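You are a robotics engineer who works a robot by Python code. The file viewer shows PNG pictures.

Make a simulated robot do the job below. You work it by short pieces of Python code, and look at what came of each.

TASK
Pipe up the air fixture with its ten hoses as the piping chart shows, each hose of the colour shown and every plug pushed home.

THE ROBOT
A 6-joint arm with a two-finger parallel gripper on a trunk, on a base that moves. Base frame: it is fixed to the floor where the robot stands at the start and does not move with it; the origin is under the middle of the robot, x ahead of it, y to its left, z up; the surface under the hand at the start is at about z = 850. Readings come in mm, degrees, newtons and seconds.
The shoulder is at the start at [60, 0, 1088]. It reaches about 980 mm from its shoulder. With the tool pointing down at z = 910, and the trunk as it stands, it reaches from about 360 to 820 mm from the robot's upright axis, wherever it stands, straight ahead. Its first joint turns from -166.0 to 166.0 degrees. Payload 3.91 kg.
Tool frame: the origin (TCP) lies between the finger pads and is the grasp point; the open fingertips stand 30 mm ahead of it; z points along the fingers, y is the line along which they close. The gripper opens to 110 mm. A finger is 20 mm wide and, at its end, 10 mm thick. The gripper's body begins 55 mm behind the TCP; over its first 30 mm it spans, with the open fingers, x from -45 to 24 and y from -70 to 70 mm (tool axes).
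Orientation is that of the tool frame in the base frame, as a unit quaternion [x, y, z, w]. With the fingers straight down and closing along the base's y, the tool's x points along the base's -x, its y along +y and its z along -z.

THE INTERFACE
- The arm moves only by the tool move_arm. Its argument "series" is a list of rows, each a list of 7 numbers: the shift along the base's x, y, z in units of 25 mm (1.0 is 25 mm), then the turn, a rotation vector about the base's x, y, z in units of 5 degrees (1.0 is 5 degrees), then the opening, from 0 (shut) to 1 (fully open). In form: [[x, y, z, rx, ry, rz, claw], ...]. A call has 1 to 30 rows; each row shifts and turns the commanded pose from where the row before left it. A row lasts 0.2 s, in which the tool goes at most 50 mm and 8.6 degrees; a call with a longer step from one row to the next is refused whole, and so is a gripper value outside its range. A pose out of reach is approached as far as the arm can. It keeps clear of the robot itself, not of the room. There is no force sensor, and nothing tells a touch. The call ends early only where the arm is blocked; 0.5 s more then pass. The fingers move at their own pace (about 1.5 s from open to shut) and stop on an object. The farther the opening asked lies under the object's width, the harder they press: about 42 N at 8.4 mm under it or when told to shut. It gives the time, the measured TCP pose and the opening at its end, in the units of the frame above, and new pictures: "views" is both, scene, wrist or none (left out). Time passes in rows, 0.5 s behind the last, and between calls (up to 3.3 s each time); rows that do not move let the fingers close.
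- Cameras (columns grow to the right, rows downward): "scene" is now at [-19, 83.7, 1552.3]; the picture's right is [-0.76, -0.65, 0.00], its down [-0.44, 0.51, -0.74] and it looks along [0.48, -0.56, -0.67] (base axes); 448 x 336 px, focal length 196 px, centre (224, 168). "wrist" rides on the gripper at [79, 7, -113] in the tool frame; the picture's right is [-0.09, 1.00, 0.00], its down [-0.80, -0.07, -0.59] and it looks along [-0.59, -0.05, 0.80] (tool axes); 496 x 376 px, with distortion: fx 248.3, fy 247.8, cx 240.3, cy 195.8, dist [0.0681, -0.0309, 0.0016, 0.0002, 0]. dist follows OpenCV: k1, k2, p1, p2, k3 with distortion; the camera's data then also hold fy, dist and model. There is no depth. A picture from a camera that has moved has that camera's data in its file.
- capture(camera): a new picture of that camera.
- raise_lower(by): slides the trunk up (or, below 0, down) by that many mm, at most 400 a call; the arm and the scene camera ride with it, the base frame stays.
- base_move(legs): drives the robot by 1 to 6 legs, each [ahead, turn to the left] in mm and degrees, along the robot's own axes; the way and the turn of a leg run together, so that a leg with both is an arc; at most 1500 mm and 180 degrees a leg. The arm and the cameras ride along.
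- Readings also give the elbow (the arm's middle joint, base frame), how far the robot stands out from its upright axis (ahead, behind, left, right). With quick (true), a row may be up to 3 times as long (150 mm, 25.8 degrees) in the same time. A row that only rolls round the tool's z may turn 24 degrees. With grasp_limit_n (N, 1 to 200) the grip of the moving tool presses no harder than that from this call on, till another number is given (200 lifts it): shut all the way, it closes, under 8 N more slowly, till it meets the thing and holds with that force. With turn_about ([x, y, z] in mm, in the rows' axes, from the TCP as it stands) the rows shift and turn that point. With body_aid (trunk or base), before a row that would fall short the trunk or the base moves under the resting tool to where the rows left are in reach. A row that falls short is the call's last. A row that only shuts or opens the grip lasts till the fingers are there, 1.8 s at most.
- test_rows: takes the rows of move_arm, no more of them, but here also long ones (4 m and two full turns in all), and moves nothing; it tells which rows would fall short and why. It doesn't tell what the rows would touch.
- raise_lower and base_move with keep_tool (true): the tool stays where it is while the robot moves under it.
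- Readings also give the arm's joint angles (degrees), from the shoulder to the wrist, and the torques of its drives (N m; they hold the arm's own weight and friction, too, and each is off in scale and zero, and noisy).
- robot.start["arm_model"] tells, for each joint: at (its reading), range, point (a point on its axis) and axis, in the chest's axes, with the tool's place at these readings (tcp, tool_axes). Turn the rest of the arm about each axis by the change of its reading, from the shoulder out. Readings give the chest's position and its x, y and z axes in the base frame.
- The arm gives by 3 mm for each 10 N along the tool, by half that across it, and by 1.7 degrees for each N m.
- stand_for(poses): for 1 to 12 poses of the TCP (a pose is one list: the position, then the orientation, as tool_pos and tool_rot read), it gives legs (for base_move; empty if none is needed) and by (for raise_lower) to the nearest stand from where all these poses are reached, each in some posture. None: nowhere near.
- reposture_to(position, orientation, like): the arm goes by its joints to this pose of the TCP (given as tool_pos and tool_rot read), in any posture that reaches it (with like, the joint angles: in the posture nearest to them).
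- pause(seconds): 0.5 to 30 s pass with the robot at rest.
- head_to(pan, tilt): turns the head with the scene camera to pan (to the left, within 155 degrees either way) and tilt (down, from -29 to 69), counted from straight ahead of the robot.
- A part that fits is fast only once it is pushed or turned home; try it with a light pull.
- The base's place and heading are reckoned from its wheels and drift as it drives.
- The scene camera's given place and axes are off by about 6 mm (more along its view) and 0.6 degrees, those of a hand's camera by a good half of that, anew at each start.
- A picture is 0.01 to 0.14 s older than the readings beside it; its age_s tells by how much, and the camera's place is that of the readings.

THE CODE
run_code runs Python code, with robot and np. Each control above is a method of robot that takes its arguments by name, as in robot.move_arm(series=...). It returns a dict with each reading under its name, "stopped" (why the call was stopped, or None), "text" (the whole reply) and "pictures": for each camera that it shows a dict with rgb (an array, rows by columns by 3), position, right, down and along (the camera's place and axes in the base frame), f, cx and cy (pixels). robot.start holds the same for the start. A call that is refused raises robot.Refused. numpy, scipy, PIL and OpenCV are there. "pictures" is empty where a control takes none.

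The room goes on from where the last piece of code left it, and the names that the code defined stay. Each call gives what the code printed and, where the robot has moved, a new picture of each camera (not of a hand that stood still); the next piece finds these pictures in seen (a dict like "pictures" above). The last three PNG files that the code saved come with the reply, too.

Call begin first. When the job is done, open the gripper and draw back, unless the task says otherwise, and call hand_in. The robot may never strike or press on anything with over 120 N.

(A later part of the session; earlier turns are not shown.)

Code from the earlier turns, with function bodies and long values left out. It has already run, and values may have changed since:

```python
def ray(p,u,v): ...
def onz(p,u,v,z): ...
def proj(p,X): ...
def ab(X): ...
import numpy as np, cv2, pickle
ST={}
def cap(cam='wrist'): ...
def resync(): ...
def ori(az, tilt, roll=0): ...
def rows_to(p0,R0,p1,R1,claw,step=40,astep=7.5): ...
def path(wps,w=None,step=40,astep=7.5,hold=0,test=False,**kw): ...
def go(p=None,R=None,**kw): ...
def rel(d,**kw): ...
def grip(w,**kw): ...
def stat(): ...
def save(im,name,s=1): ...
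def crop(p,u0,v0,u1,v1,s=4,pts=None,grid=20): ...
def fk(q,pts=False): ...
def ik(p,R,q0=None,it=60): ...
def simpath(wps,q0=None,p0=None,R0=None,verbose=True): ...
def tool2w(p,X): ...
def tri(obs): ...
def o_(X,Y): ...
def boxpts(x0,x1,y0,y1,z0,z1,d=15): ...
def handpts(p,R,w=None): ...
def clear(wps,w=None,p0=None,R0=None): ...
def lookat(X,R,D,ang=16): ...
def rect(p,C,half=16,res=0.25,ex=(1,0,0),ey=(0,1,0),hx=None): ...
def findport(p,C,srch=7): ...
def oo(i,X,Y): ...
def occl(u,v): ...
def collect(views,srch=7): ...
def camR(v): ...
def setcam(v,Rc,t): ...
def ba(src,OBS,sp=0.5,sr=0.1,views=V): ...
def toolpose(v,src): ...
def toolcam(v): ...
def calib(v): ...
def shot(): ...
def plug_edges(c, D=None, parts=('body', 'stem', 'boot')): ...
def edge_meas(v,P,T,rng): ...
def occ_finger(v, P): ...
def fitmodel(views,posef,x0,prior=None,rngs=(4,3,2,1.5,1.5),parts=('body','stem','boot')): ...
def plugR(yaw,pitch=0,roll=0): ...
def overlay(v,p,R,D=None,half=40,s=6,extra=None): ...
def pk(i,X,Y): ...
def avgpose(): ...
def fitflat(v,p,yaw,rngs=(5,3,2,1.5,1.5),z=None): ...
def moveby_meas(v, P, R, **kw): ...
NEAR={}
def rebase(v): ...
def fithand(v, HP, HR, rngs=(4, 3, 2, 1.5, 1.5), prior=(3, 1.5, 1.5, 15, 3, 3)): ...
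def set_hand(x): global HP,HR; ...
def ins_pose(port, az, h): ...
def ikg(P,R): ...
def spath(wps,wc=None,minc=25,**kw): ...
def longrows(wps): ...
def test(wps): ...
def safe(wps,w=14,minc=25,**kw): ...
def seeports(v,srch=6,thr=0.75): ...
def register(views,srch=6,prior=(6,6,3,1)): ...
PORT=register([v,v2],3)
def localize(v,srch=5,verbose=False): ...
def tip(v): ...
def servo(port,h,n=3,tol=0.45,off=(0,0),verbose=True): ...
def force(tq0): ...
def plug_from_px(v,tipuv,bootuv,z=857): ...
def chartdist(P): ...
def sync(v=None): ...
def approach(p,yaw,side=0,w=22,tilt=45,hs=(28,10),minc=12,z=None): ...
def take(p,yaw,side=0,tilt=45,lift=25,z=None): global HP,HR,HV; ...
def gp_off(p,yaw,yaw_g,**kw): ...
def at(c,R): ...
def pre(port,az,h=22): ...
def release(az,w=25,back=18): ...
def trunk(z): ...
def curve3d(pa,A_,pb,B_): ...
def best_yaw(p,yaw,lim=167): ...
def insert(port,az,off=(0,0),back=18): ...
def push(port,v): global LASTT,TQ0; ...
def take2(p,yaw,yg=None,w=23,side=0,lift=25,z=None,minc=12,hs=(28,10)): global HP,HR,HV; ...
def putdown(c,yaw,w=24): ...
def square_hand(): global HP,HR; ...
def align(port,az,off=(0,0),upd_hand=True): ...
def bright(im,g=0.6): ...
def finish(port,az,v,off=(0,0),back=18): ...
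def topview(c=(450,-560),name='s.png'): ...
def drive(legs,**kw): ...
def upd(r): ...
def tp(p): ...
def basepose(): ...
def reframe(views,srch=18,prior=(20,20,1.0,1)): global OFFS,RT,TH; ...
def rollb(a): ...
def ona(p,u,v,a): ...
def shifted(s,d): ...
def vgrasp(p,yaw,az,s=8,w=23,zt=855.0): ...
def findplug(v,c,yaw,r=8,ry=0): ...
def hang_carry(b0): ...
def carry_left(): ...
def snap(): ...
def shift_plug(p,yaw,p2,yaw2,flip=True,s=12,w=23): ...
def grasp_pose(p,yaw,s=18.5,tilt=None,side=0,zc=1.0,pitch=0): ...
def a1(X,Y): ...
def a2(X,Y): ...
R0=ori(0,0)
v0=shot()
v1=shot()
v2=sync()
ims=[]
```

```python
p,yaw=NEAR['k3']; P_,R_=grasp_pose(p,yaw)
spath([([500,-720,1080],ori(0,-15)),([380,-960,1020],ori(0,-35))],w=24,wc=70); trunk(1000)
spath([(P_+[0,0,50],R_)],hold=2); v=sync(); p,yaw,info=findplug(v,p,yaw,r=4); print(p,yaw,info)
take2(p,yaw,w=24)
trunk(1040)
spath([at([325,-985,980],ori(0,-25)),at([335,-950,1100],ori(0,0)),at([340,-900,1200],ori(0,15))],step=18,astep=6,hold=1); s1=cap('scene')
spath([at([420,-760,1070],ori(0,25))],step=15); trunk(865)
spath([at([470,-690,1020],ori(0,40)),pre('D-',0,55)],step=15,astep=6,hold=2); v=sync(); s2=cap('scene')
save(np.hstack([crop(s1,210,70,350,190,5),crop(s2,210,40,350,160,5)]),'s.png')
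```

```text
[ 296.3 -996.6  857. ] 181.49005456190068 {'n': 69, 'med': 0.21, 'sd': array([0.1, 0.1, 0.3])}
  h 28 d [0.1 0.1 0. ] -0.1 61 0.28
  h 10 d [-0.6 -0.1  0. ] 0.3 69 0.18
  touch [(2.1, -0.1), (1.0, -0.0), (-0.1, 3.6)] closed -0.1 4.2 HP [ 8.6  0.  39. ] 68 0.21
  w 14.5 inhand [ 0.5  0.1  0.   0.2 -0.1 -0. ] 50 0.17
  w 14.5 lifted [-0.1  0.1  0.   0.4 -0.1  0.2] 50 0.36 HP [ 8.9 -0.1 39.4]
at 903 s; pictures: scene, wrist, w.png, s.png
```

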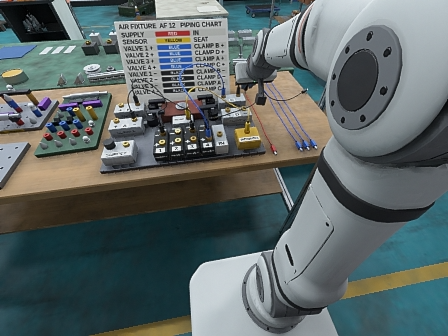

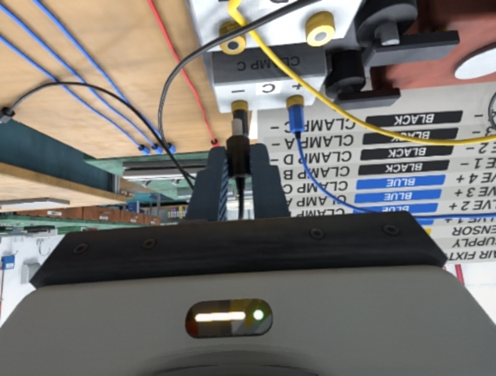

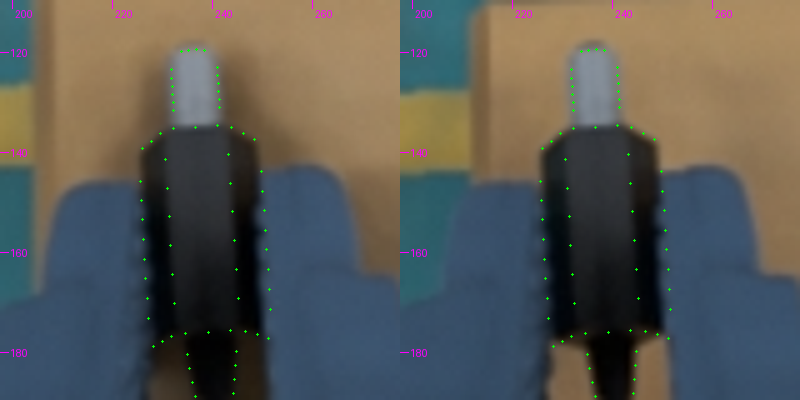

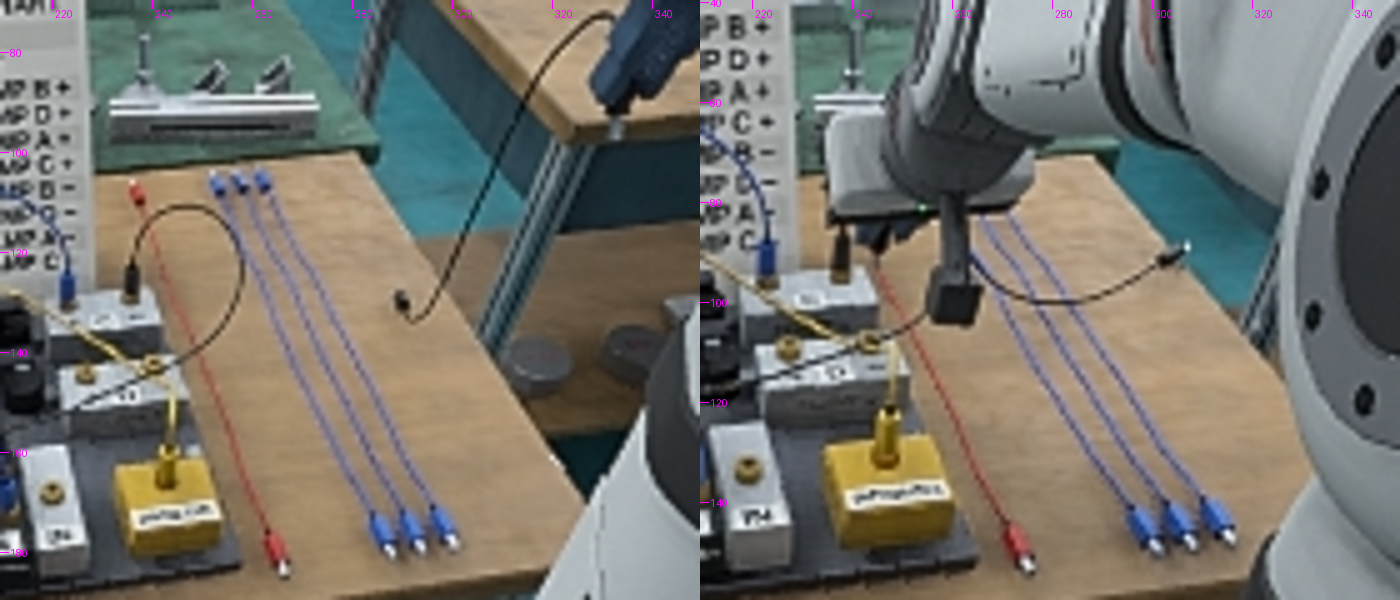

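```python
print(onz(s2,210+486/5-.5,40+246/5-.5,857),onz(s2,210+460/5-.5,40+264/5-.5,857),'edge',onz(s2,210+500/5-.5,40+268/5-.5,850),onz(s2,210+405/5-.5,40+156/5-.5,850))
print(onz(s1,210+401/5-.5,70+302/5-.5,857))
```

```text
[  656.1 -1027.2   857. ] [ 630.1 -990.   857. ] edge [  628.7 -1030.4   850. ] [  859.3 -1033.1   850. ]
[ 584.7 -962.6  857. ]
at 903 s; pictures: none, as the robot has not moved
```

```python
v=align('D-',0); s2=cap('scene'); save(bright(crop(v,140,50,340,200,4,proj(v,PORT['D-'])),.75),'w.png'); save(crop(s2,250,60,340,130,6),'s.png')
```

```text
hand [-0.3 -0.1 -0.  -0.6  0.  -0.2] 40 0.38
  aligned [0.2 0.1 2.1] ['D+']
at 906 s; pictures: scene, wrist, w.png, s.png
```

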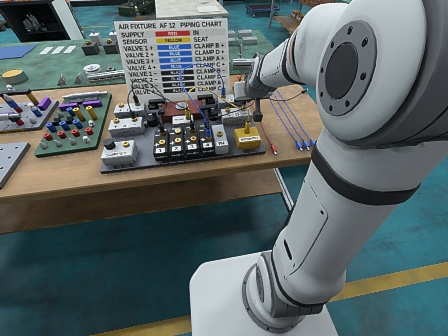

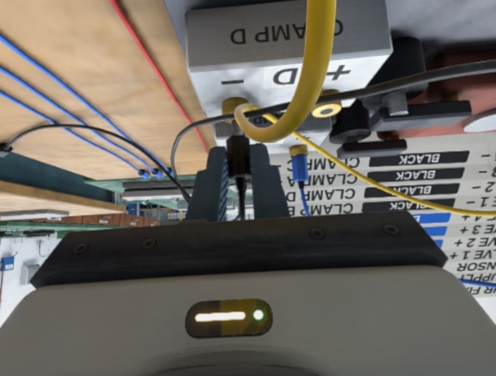

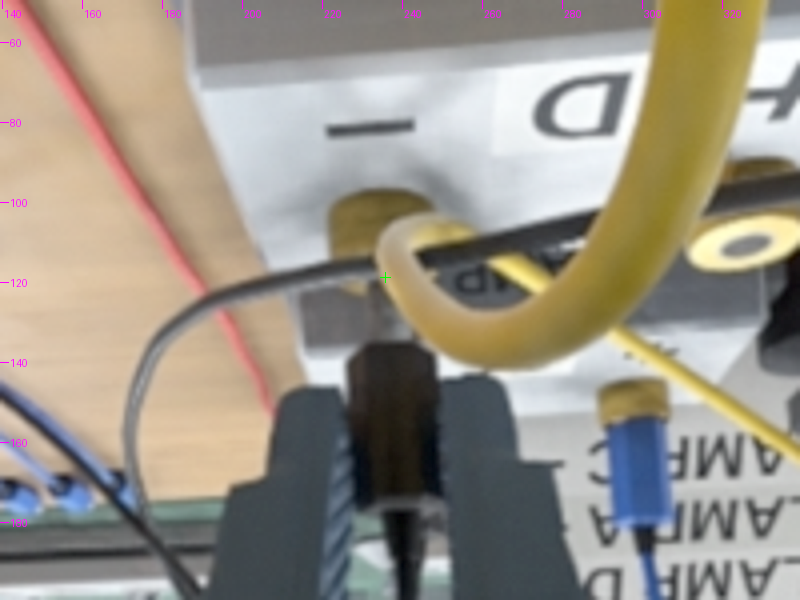

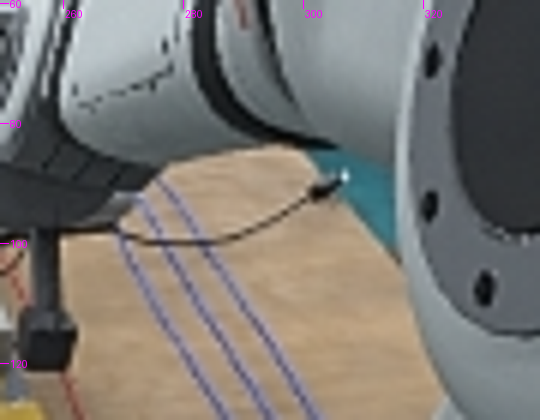

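```python
ok=finish('D-',0,v,back=14); print(ok)
if ok:
    spath([(ST['cpos']+[-15,0,50],None,15),(ST['cpos']+[-50,-30,120],ori(0,30))],hold=1)
    trunk(1040); spath([([440,-800,1130],ori(0,0))],hold=1); sc=cap('scene')
    spath([([500,-900,1060],ori(40,-10))],hold=2,w=70,wc=70); v=sync(); save(bright(crop(v,20,0,480,225,3,grid=50),.8),'s.png')
```

```text
push [(0.1, 0), (-1.0, 1), (-2.2, 2), (-3.6, 5), (-6.0, 6), (-6.6, 8), (-8.2, 12), (-12.2, 10), (-12.3, 15), (-12.4, 20)] xy [0.3 0.6]
  pull [  0.7  -0.4 -12.5] [ 1.4 -2.5 -6.8]
True
at 923 s; pictures: scene, wrist, w.png, s.png
```

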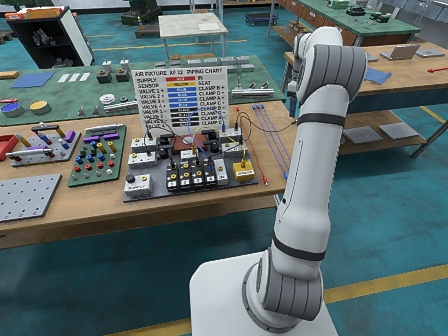

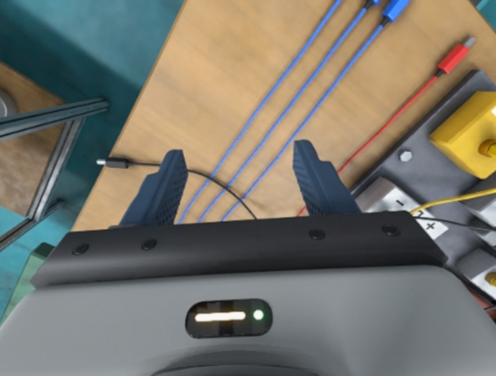

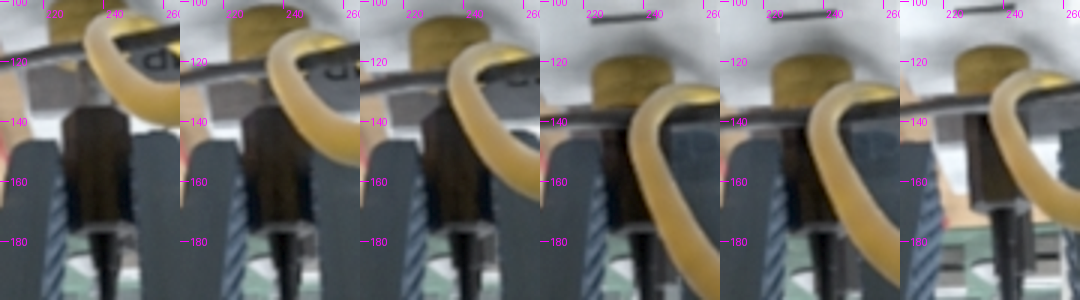

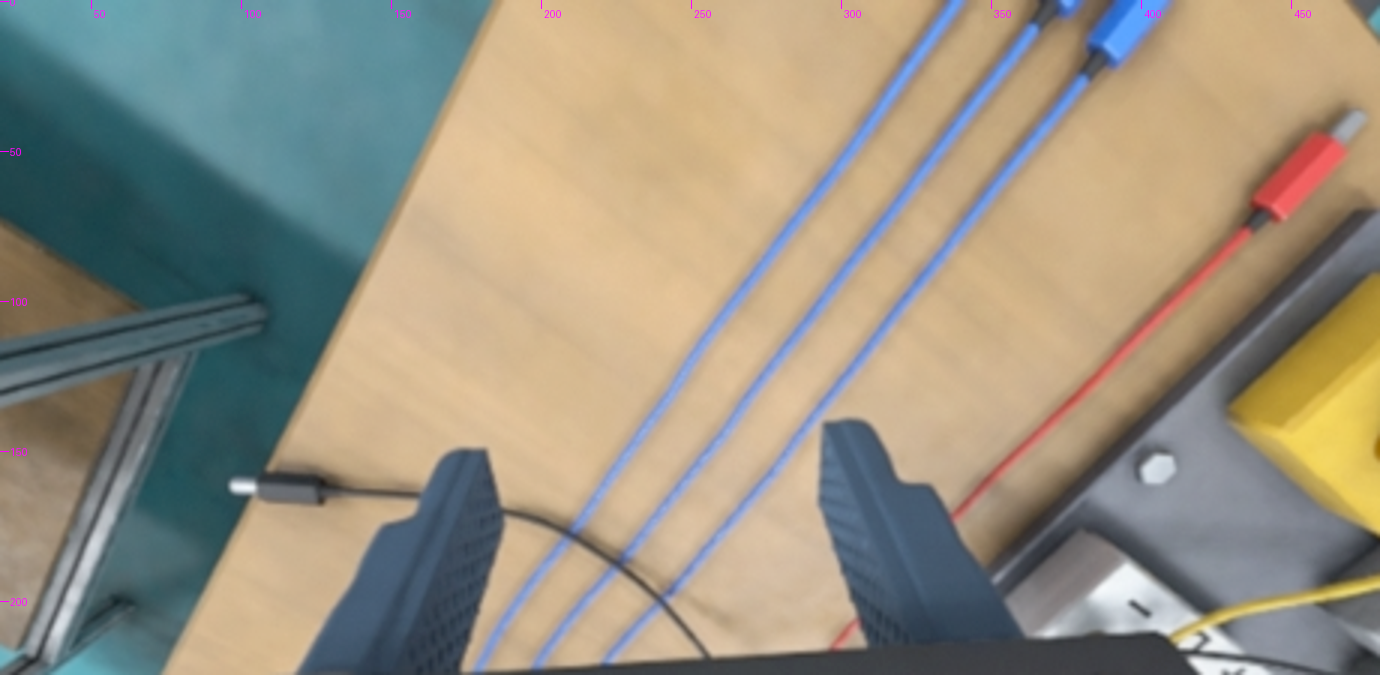

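```python
p,yaw,L=plug_from_px(v,(20+229/3-.5,486/3-.5),(20+340/3-.5,492/3-.5)); p,yaw,info=fitflat(v,p,yaw,(3,2,1.5)); print(p,yaw,L,info)
trunk(960); P_,R_=grasp_pose(p,yaw); wps=[([560,-950,1050],ori(90,-30)),(P_+[0,0,90],R_),(P_+[0,0,50],R_)]; simpath(wps)
spath(wps,w=24,wc=70,hold=2); v=sync(); p,yaw,info=findplug(v,p,yaw,r=6,ry=10); print(p,yaw,info); save(overlay(v,p,plugR(yaw),half=50,s=4),'s.png')
take2(p,yaw,w=24)
```

```text
[  653.3 -1018.3   857. ] -56.704669981968394 49.94940043008227 {'n': 57, 'med': 0.28, 'sd': array([0.2, 0.2, 0.5])}
  wp [ 560. -950. 1050.] q [  18.4   41.2    0.    55.9  -29.5   74.6 -102.5] margin 25 err 0.0 jump 4
  wp [ 635.4 -991.1  969.3] q [  20.3   45.     0.    66.7  -43.2   37.7 -115.9] margin 25 err 0.0 jump 5
  wp [ 635.4 -991.1  929.3] q [  20.3   47.2    0.    69.1  -47.7   34.5 -110.3] margin 25 err 0.0 jump 5
[  652.5 -1018.1   857. ] -58.45309935938787 {'n': 69, 'med': 0.27, 'sd': array([0.1, 0.2, 0.4])}
  h 28 d [ 0.6 -0.9  0. ] -0.4 67 0.33
  h 10 d [-0.3  1.   0. ] 0.1 65 0.37
  touch [(2.4, -0.5), (0.8, -0.6), (-0.1, 0.7), (0.0, 2.0), (-0.3, 4.0)] closed 0.1 3.9 HP [ 8.2  0.  38.7] 64 0.45
  w 14.3 inhand [ 0.3  0.2  0.2 -2.  -0.3  0.1] 46 0.29
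  w 14.3 lifted [ 0.2  0.3  0.2  1.5 -0.9  0.5] 48 0.28 HP [ 8.4 -0.1 38.9]
at 936 s; pictures: scene, wrist, s.png, w.png
```

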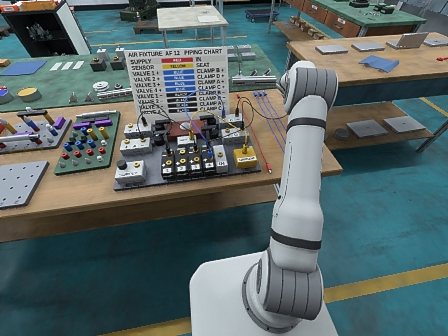

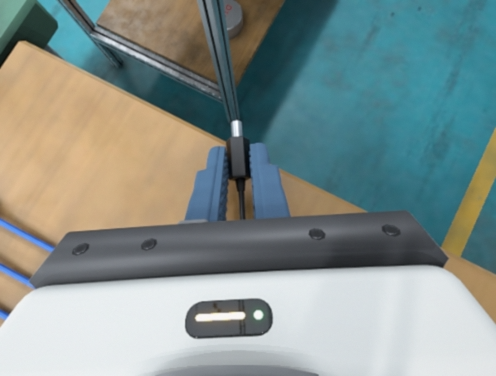

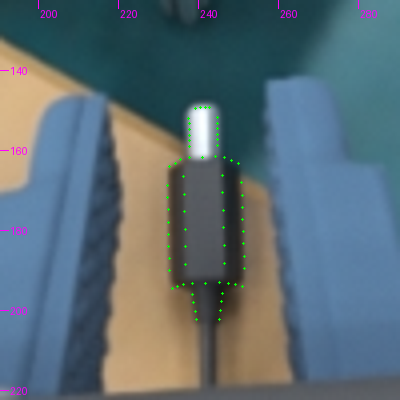

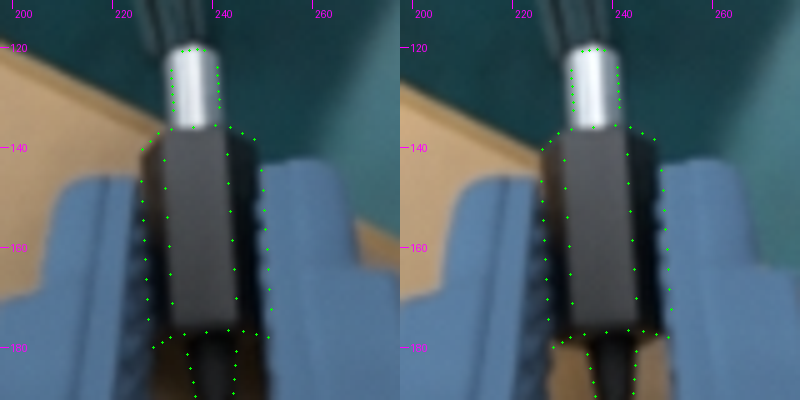

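```python
spath([at([620,-960,960],ori(115,-35))],step=20); trunk(1100)
wps=[at([540,-820,1130],ori(70,-10)),at([540,-620,1230],ori(20,15)),at([480,-450,1190],ori(-15,25)),at([385,-420,1100],ori(-20,35))]
simpath(wps); spath(wps,step=18,astep=5,hold=2); s1=cap('scene'); v1=shot()
wps=[at([380,-430,1020],ori(-20,45)),pre('2-',-20,45)]; spath(wps,step=12,astep=5,hold=2); v=sync(); s2=cap('scene')
save(np.hstack([bright(crop(s,150,90,290,210,5),.8) for s in(s1,s2)]),'s.png'); save(bright(crop(v,20,0,480,225,3,grid=50),.75),'w.png')
```

```text
wp [ 545.1 -805.8 1166.8] q [ 12.1  36.8   0.   63.4 -10.   81.3 -80.5] margin 34 err 0.0 jump 5
  wp [ 538.1 -620.6 1269.8] q [  0.1  22.1   0.   71.9   5.4  71.9 -21.2] margin 34 err 0.0 jump 7
  wp [ 471.5 -447.6 1228.8] q [-25.   14.6   0.   91.  -19.1  56.3  48. ] margin 34 err 0.0 jump 11
  wp [ 370.5 -414.6 1136.7] q [-38.7   8.8   0.  116.8 -44.9  44.   89. ] margin 30 err 0.0 jump 11
at 953 s; pictures: scene, wrist, s.png, w.png
```

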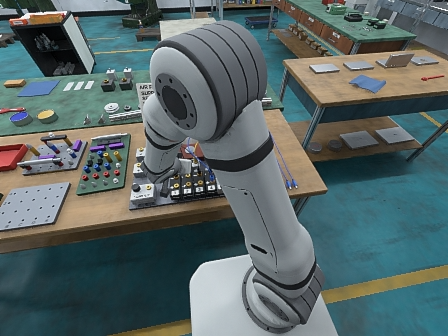

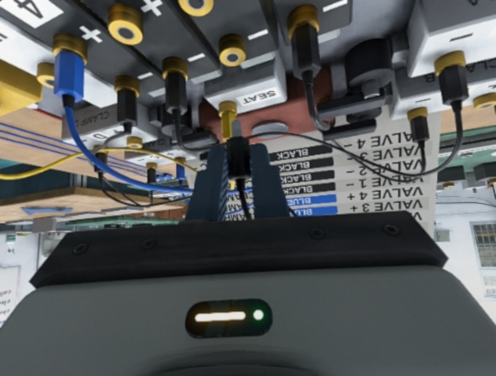

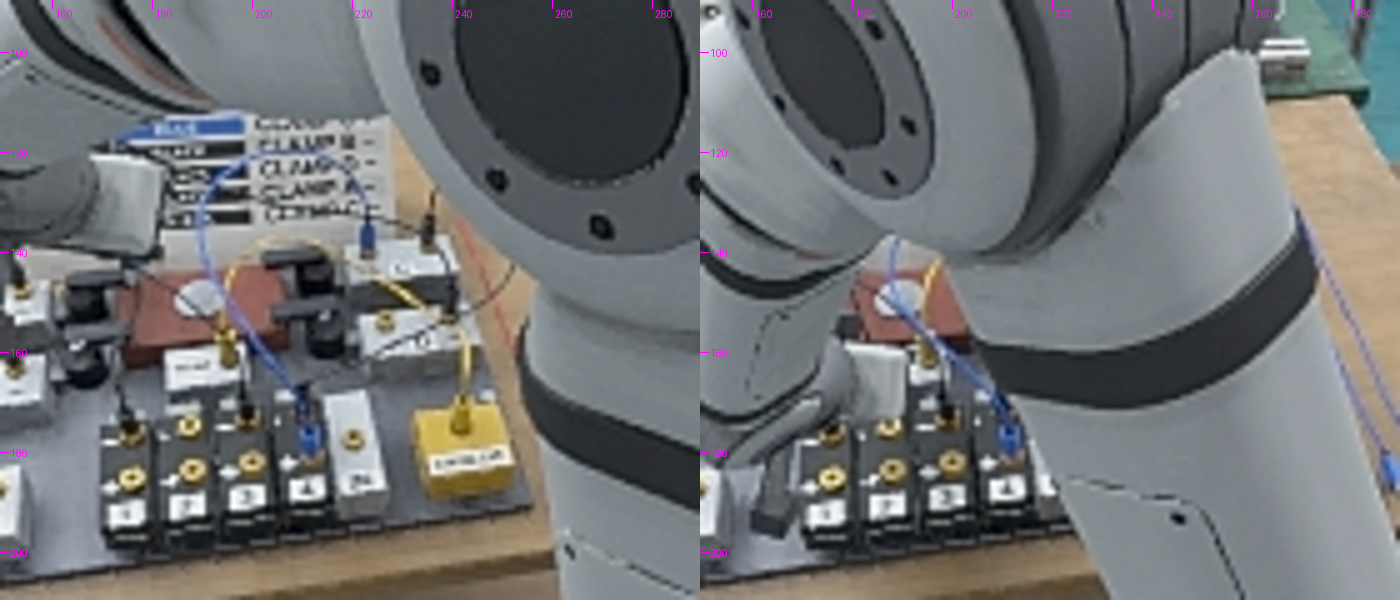

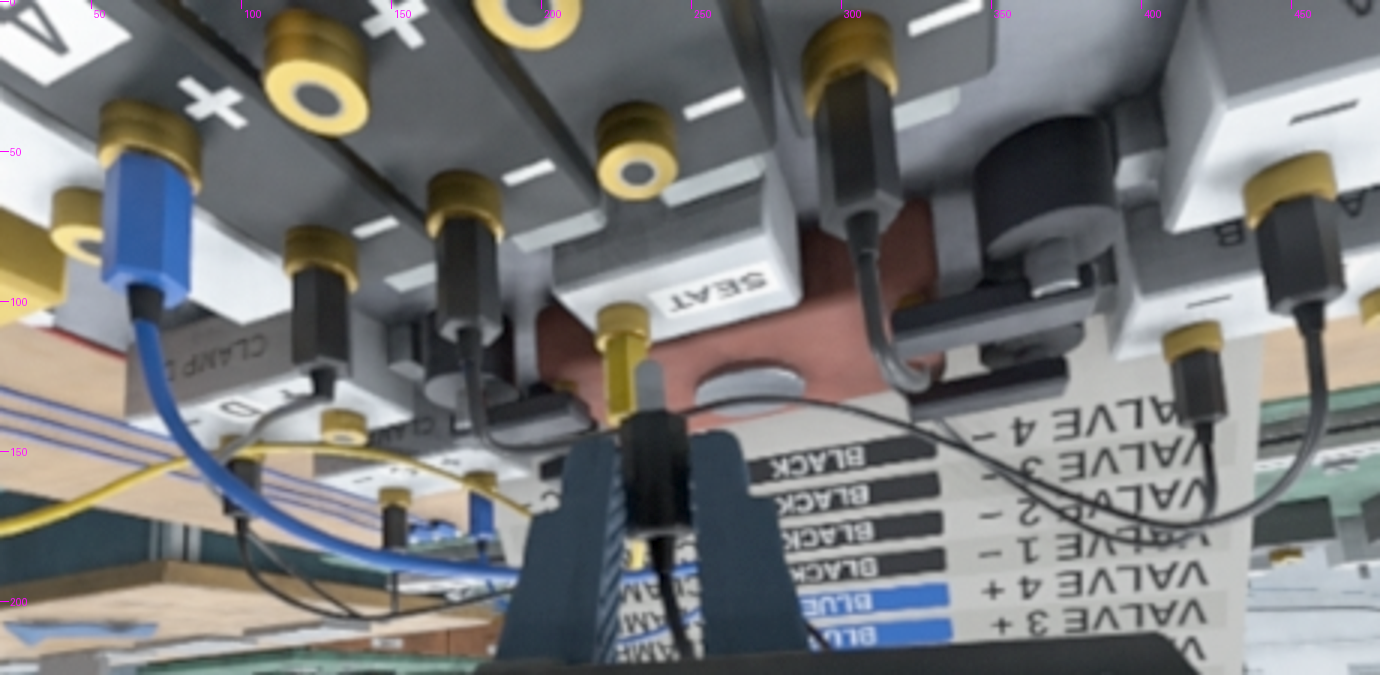

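```python
ok=insert('2-',-20,back=18); print(ok)
def top2(name='s.png'):
    spath([([430,-350,1230],ori(0,-8))],hold=2,w=100,wc=100); v1=sync()
    spath([([430,-590,1230],ori(0,-8))],hold=2); v2=sync()
    save(np.vstack([bright(crop(v,20,0,480,215,3,grid=50),.8)[::-1,::-1] for v in(v1,v2)]),name); return v1,v2
if ok:
    spath([(ST['cpos']+[-30,10,25],None,12),([300,-400,1060],ori(-20,20)),([310,-380,1200],ori(0,0))],hold=1); v1,v2=top2()
```

```text
hand [-0.1  0.3  0.  -0.9 -0.3  0.7] 47 0.27
  aligned [-0.1 -0.1  2.6] ['1+', '2+', '3+']
  push [(-0.3, 0), (-1.1, 2), (-2.8, 4), (-4.9, 5), (-6.1, 8), (-7.1, 10), (-10.7, 12), (-12.0, 13), (-12.0, 18), (-12.1, 26)] xy [0.7 0.2]
  pull [  0.2   0.3 -11.9] [-2.2  0.6 -3.9]
True
at 972 s; pictures: scene, wrist, w.png, s.png
```

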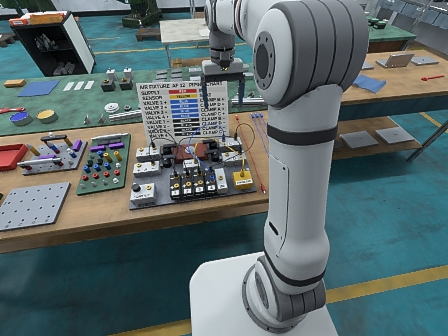

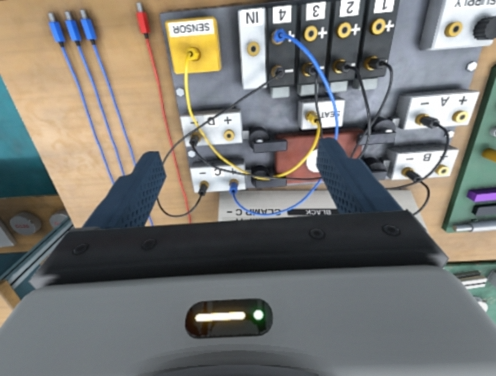

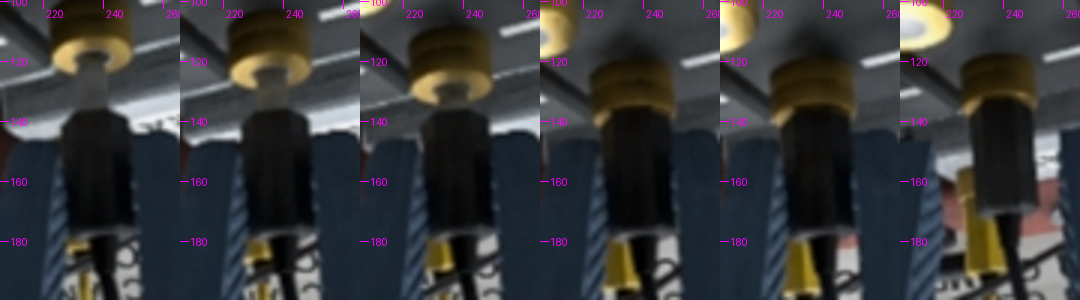

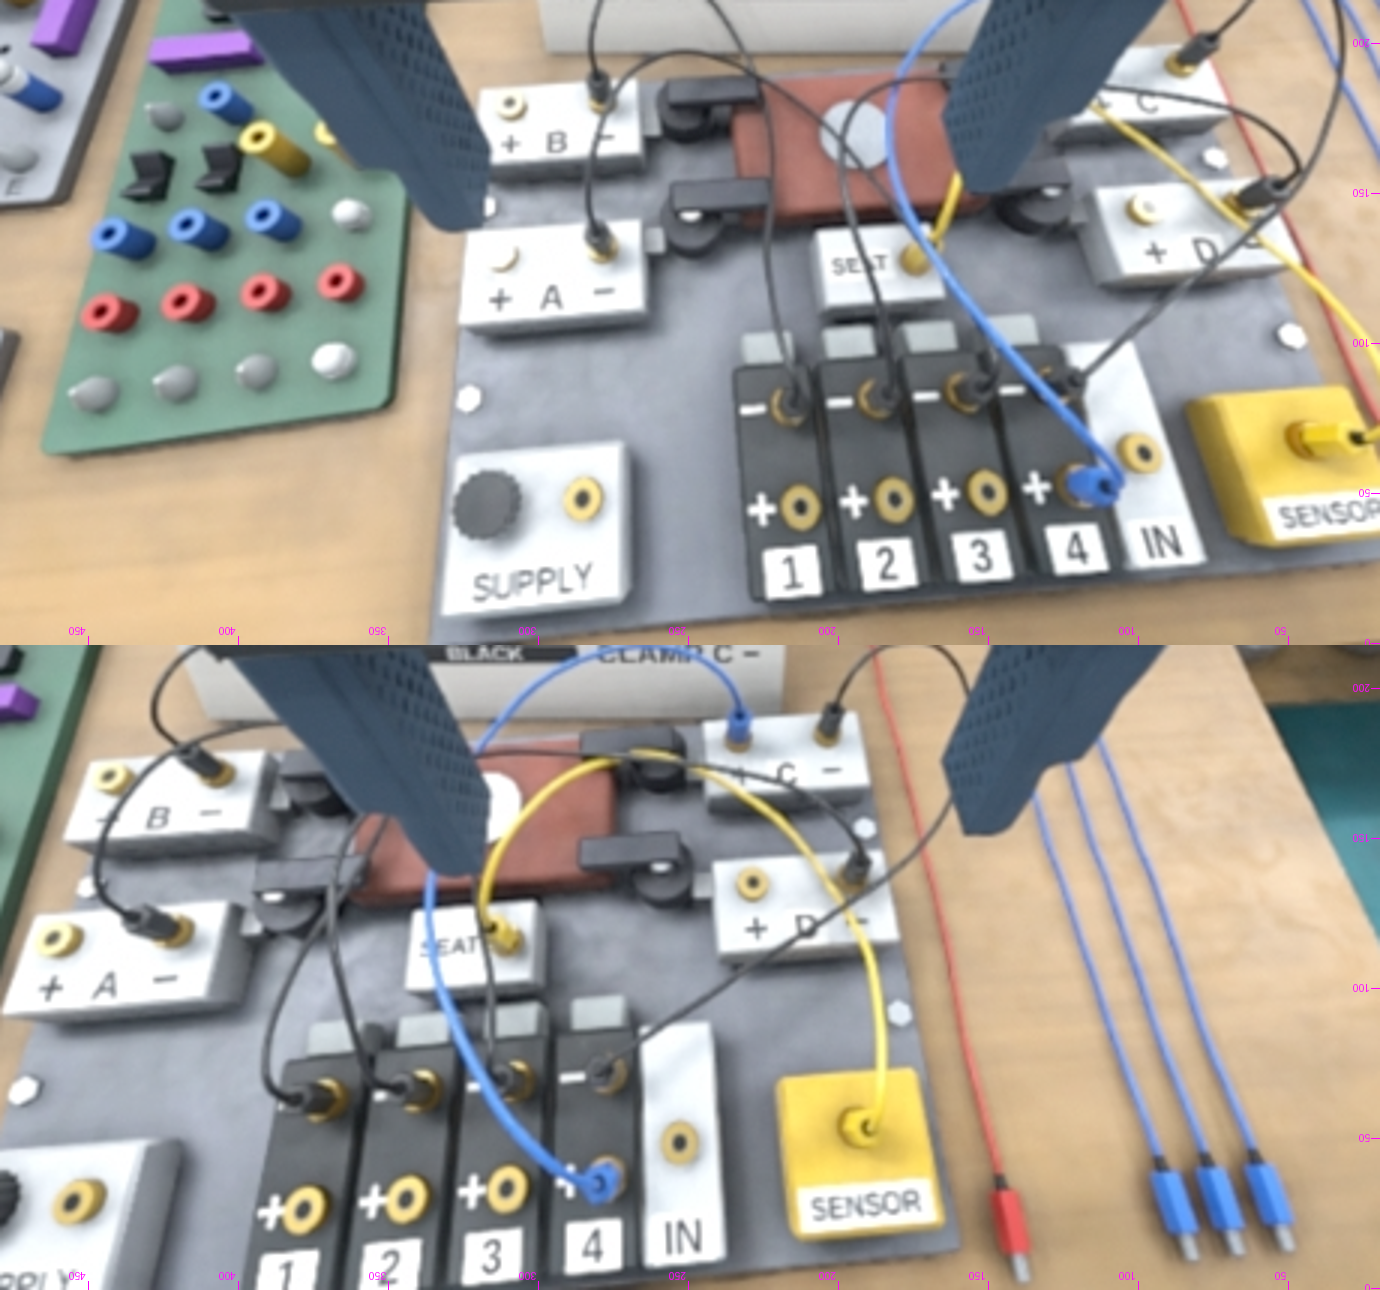

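```python
p,yaw=NEAR['b4']; P_,R_=grasp_pose(p,yaw,side=1.4)
spath([([380,-800,1200],ori(0,-10)),([365,-885,1020],ori(0,-40))],w=21.5,wc=100); trunk(1000)
spath([(P_+[0,0,50],R_)],hold=2); v=sync(); p,yaw,info=findplug(v,p,yaw,r=4); print(p,yaw,info)
take2(p,yaw,w=21.5,side=1.4)
spath([at([320,-890,980],ori(0,-25)),at([345,-890,1110],ori(0,0))],step=18,astep=6,hold=1); s1=cap('scene')
spath([at([420,-740,1090],ori(0,25)),at([440,-640,1060],ori(0,30))],step=15); trunk(865)
spath([at([465,-620,1010],ori(0,42)),pre('D+',0,50)],step=12,astep=6,hold=2); v=sync(); s2=cap('scene')
save(np.hstack([crop(s1,200,60,340,180,5),crop(s2,200,40,340,160,5)]),'s.png')
```

```text
[ 297.3 -885.3  857. ] 179.25642963230155 {'n': 62, 'med': 0.15, 'sd': array([0.1, 0.1, 0.3])}
  h 28 d [0.2 0.7 0. ] 0.3 58 0.21
  h 10 d [-0.6 -0.5  0. ] 0.0 62 0.26
  touch [(2.4, -0.3), (1.6, -0.3), (0.4, -0.1), (0.4, -0.4), (0.3, 2.9), (0.3, 5.8)] closed -0.4 8.1 HP [ 8.6  0.  38.9] 67 0.16
  w 14.2 inhand [ 0.4  0.1  0.1  0.2 -0.1 -0.1] 50 0.15
  w 14.2 lifted [-0.  -0.4 -0.1 -1.6 -0.1 -0.9] 50 0.22 HP [ 8.8 -0.1 39.2]
at 998 s; pictures: scene, wrist, w.png, s.png
```

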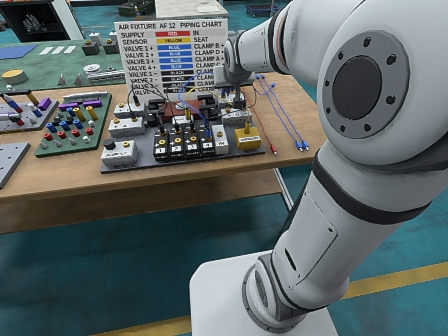

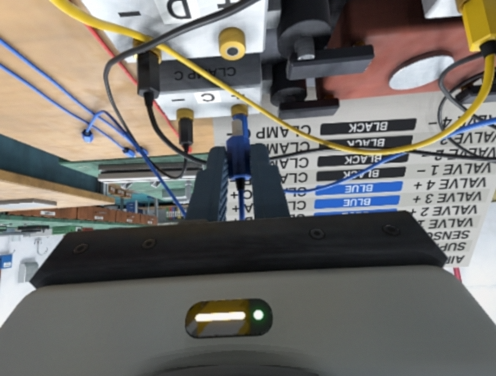

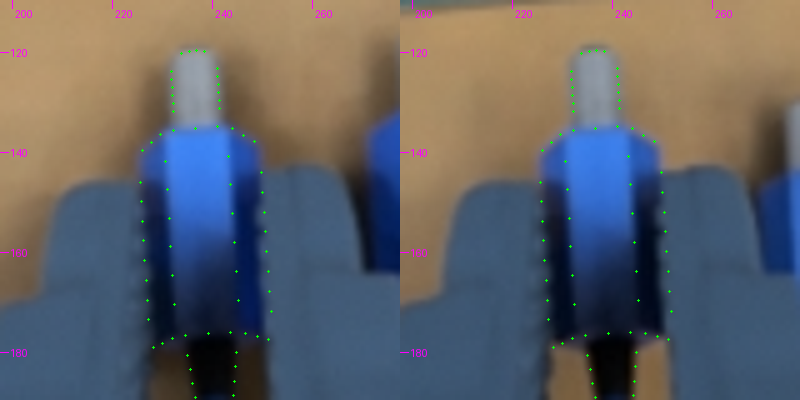

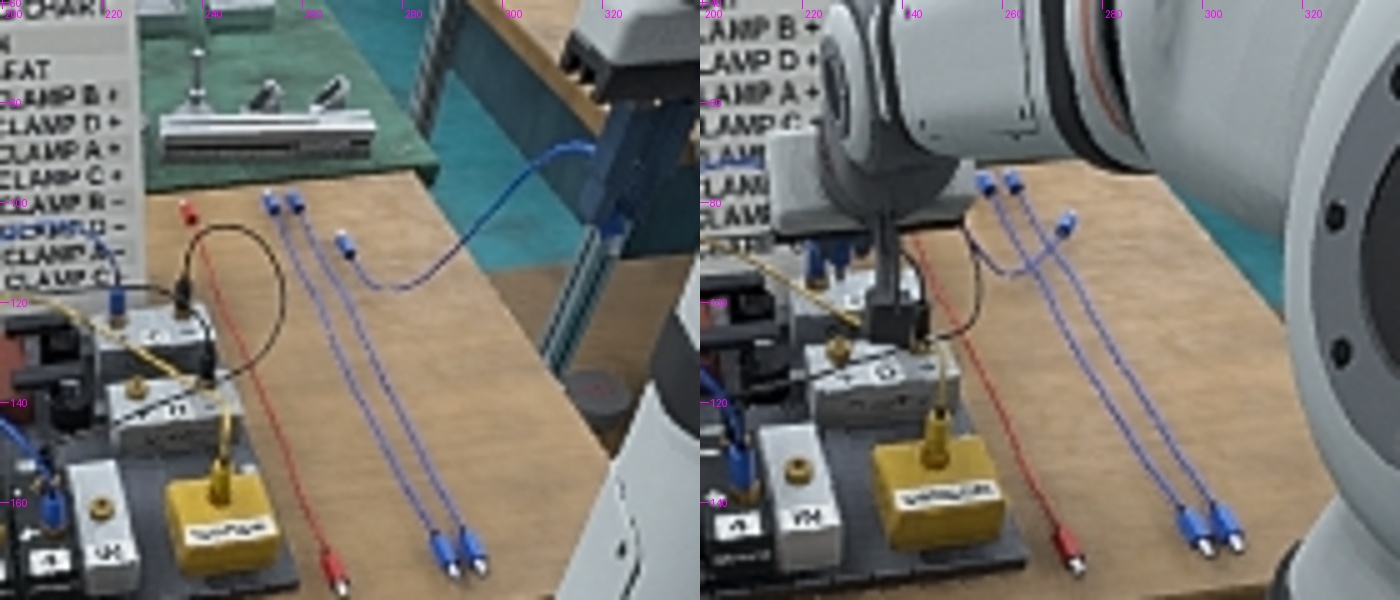

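```python
ok=insert('D+',0,back=14); print(ok)
if ok:
    spath([(ST['cpos']+[-15,0,50],None,15),(ST['cpos']+[-50,-10,130],ori(0,30))],hold=1)
    trunk(1040); spath([([420,-760,1160],ori(0,0)),([500,-860,1090],ori(20,5))],hold=2,w=70,wc=70); v=sync(); save(bright(crop(v,20,0,480,225,3,grid=50),.8),'s.png')
```

```text
hand [-0.5 -0.1 -0.  -0.3  0.  -0.1] 42 0.38
  aligned [-0.3  0.2  2.8] []
  push [(0.4, 0), (-1.1, 2), (-2.4, 2), (-3.2, 5), (-5.3, 7), (-6.8, 9), (-7.1, 12), (-11.2, 10), (-12.3, 15), (-11.8, 19)] xy [ 0.1 -0.1]
  pull [  0.8  -0.8 -12. ] [ 1.1 -0.4 -6.8]
True
at 1018 s; pictures: scene, wrist, w.png, s.png
```

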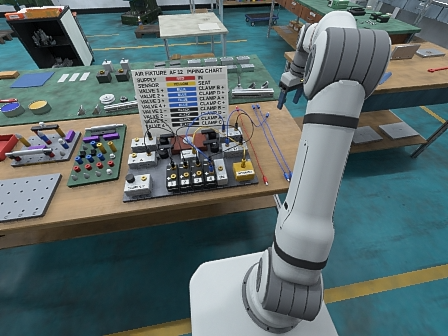

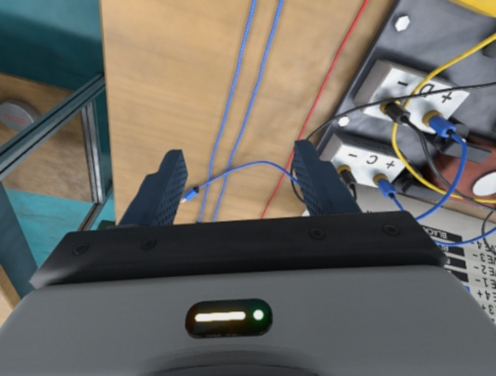

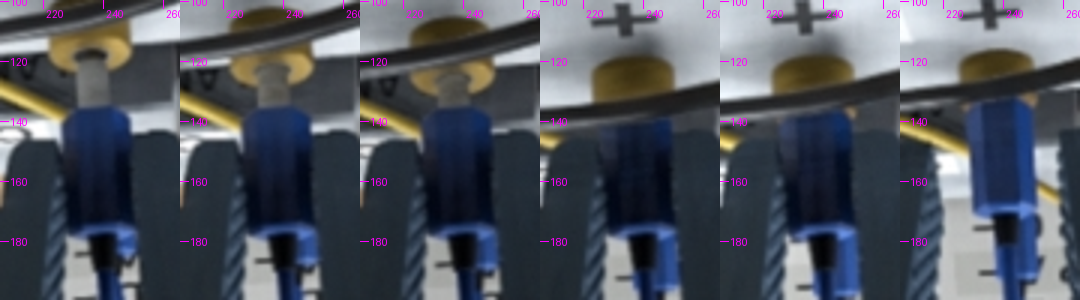

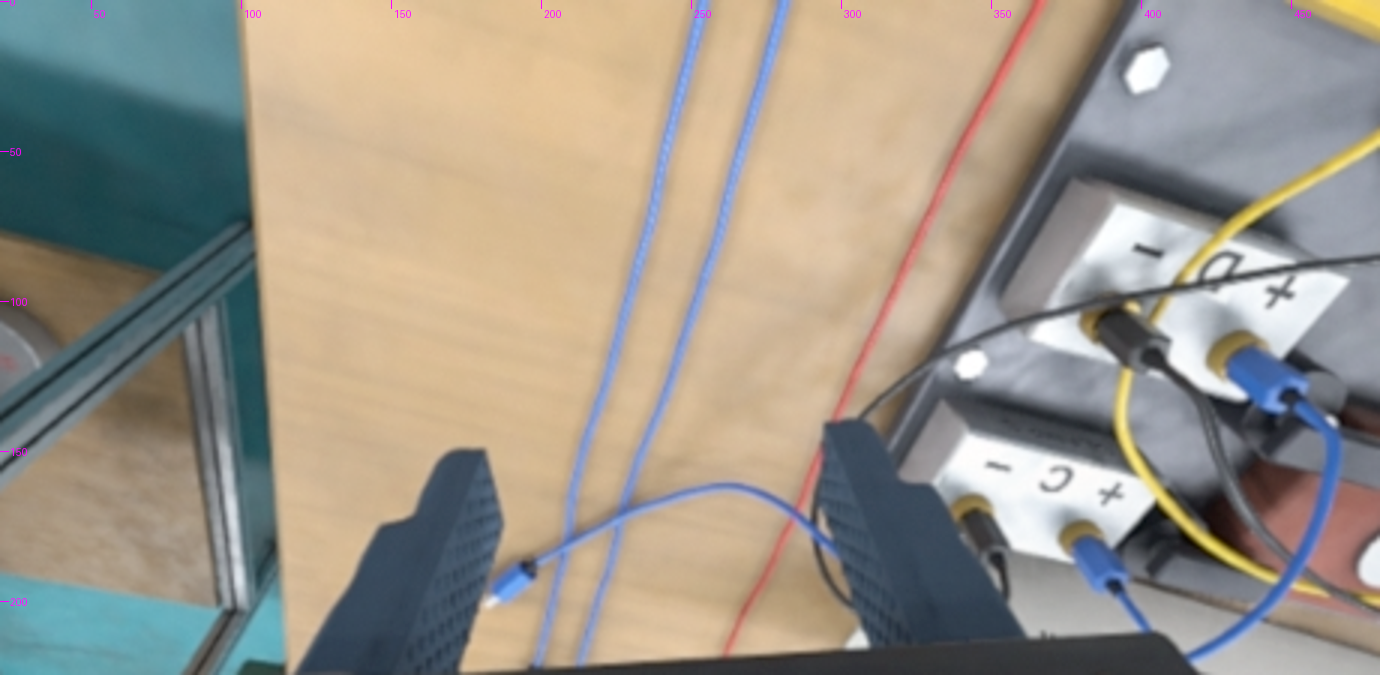

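```python
g=onz(v,20+498/3-.5,594/3-.5,857); print(g)
P_,R_=grasp_pose(g,-8)
spath([([500,-900,1110],ori(-90,-10)),([560,-900,1060],ori(-165,-35))],w=26,wc=70); trunk(900)
spath([(P_+[-10,0,60],R_)],hold=2); v=sync(); p,yaw,info=findplug(v,g,-30,r=9,ry=15); print(p,yaw,info); print(best_yaw(p,yaw)); save(overlay(v,p,plugR(yaw),half=60,s=4),'w.png')
```

```text
[ 740.7 -895.1  857. ]
[ 739.1 -893.8  857. ] -31.0444446348972 {'n': 58, 'med': 0.1, 'sd': array([0.1, 0.1, 0.3])}
-12.0444446348972
at 1028 s; pictures: scene, wrist, w.png
```

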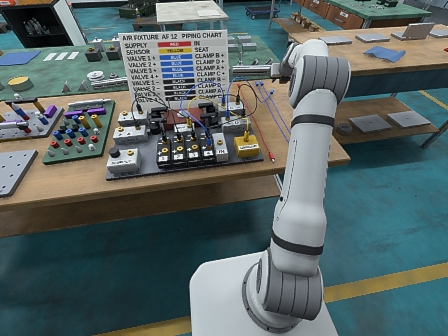

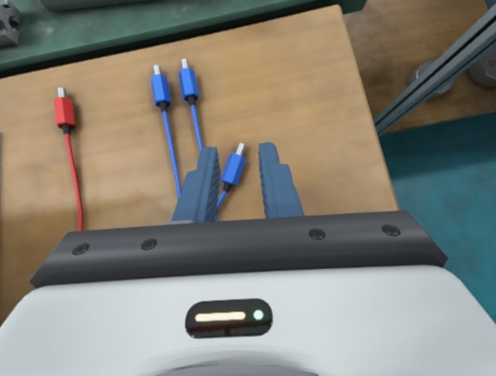

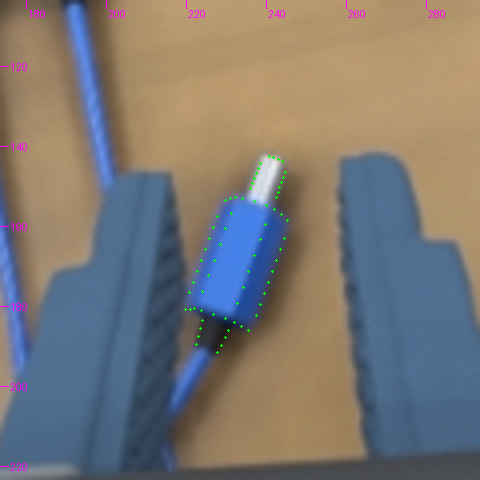

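```python
take2(p,yaw,-12,w=26,side=-0.5); stat()
```

```text
h 28 d [-0.1  0.1  0. ] -0.1 63 0.12
  h 10 d [ 0.2 -0.4  0. ] 0.2 66 0.12
  touch [(3.1, 0.0), (3.0, 0.3), (2.2, 0.2), (1.4, 2.7), (1.2, 3.8)] closed -0.1 2.7 HP [ 7.3  0.  37.6] 66 0.14
  w 14.3 inhand [ 1.5 -0.5  0.  -0.8 -0.  -1.3] 45 0.19
  w 14.3 lifted [-0.1 -0.7 -0.1  0.3 -0.1 -1.7] 50 0.2 HP [ 8.4 -0.1 38.7]
pos [ 708.7 -882.5  901.8] err [-0.5  0.4  1. ] [ 0.3  0.3 -0.2] w 14.3 q [ 18.5  46.3   0.   65.5  11.2  24.1 165.4] t 1035.5
at 1035 s; pictures: scene, wrist, w.png
```

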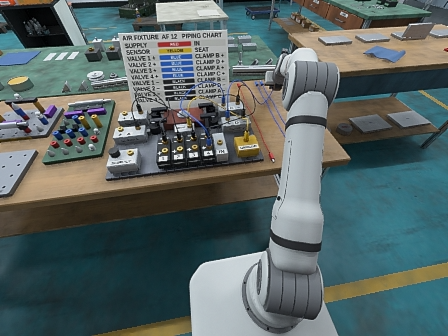

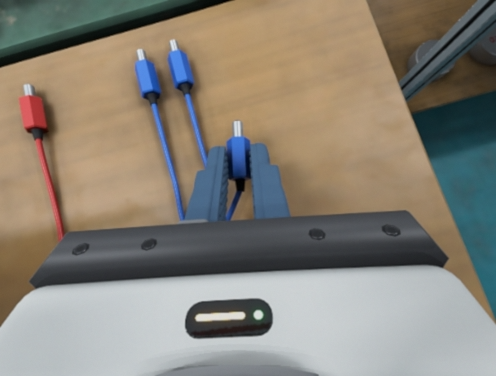

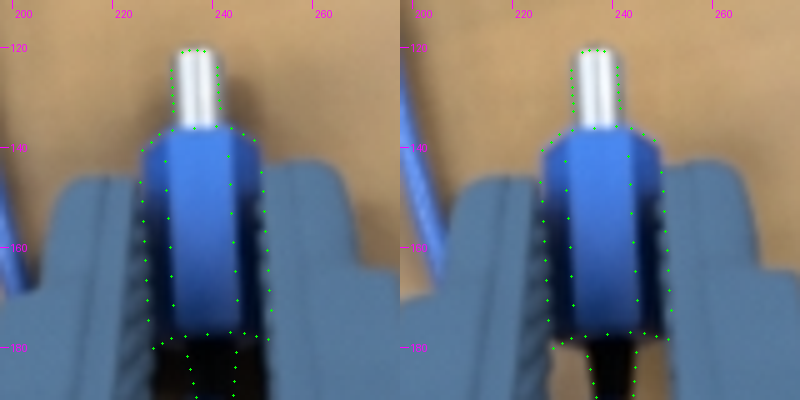

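```python
spath([at([690,-870,960],ori(-175,-38))],step=20); trunk(1100); ims=[]
for wp in [at([610,-800,1110],ori(-135,-25)),at([560,-660,1230],ori(-80,-10)),at([500,-480,1220],ori(-35,15)),at([380,-420,1130],ori(-20,30)),at([335,-425,1030],ori(-20,42))]:
    spath([wp],step=18,astep=5); v=shot(); ims.append(bright(crop(v,190,110,290,225,3),.7))
spath([pre('2+',-20,45)],step=12,astep=5,hold=2); v=sync(); stat()
save(np.hstack(ims),'s.png'); save(bright(crop(v,20,0,480,225,3,grid=50),.75),'w.png')
```

```text
pos [ 326.1 -427.7 1005.4] err [-0.6 -0.2 -0.2] [-0.   0.  -0.1] w 14.3 q [-44.9  19.5   0.  133.9 -85.8  40.  141. ] t 1055.7
at 1056 s; pictures: scene, wrist, s.png, w.png
```

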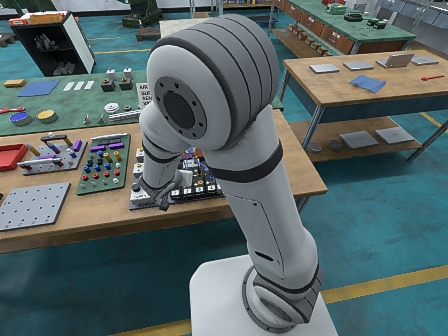

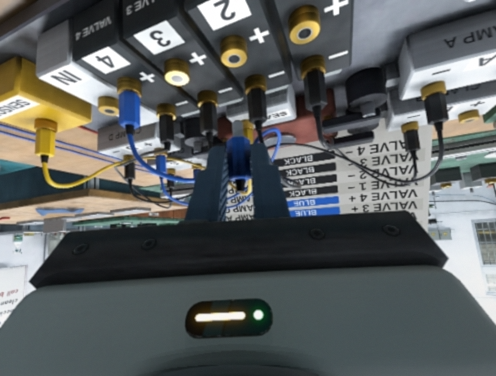

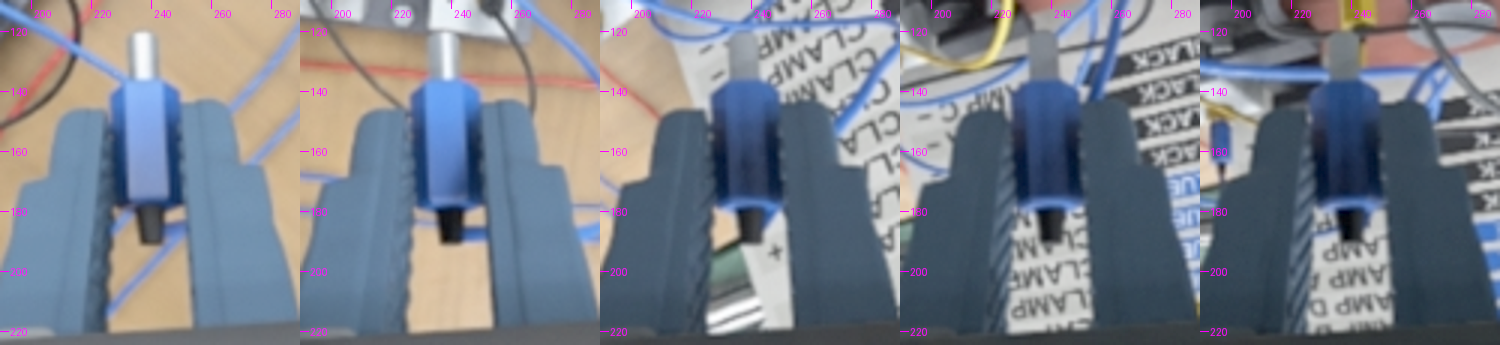

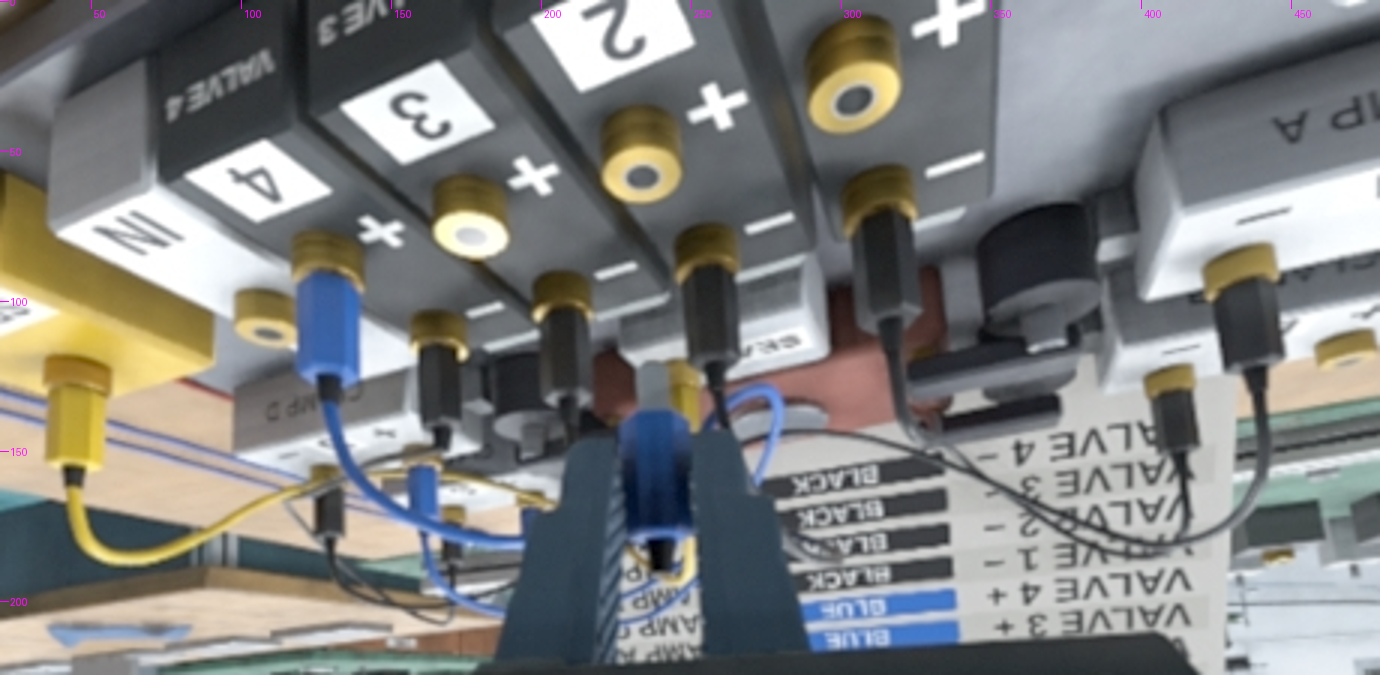

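```python
ims=[]
spath([at([335,-420,1060],ori(-20,35))],step=15)
for wp in [at([350,-330,1120],ori(-55,-10)),at([360,-260,1110],ori(-68,-50)),at([355,-235,1115],ori(-68,-68))]:
    spath([wp],step=12,astep=6); v=shot(); ims.append(bright(crop(v,190,110,290,225,3),.7))
sc=cap('scene'); stat()
for wp in [at([350,-330,1120],ori(-55,-10)),at([340,-420,1090],ori(-20,35))]:
    spath([wp],step=12,astep=6); v=shot(); ims.append(bright(crop(v,190,110,290,225,3),.7))
save(np.hstack(ims),'s.png')
```

```text
pos [ 369.7 -271.9 1122.1] err [ 0.  -0.8  0.4] [ 0.1 -0.4  0. ] w 14.3 q [-20.4  32.2   0.   99.8  72.3  76.5  49.3] t 1063.5
at 1068 s; pictures: scene, wrist, s.png
```

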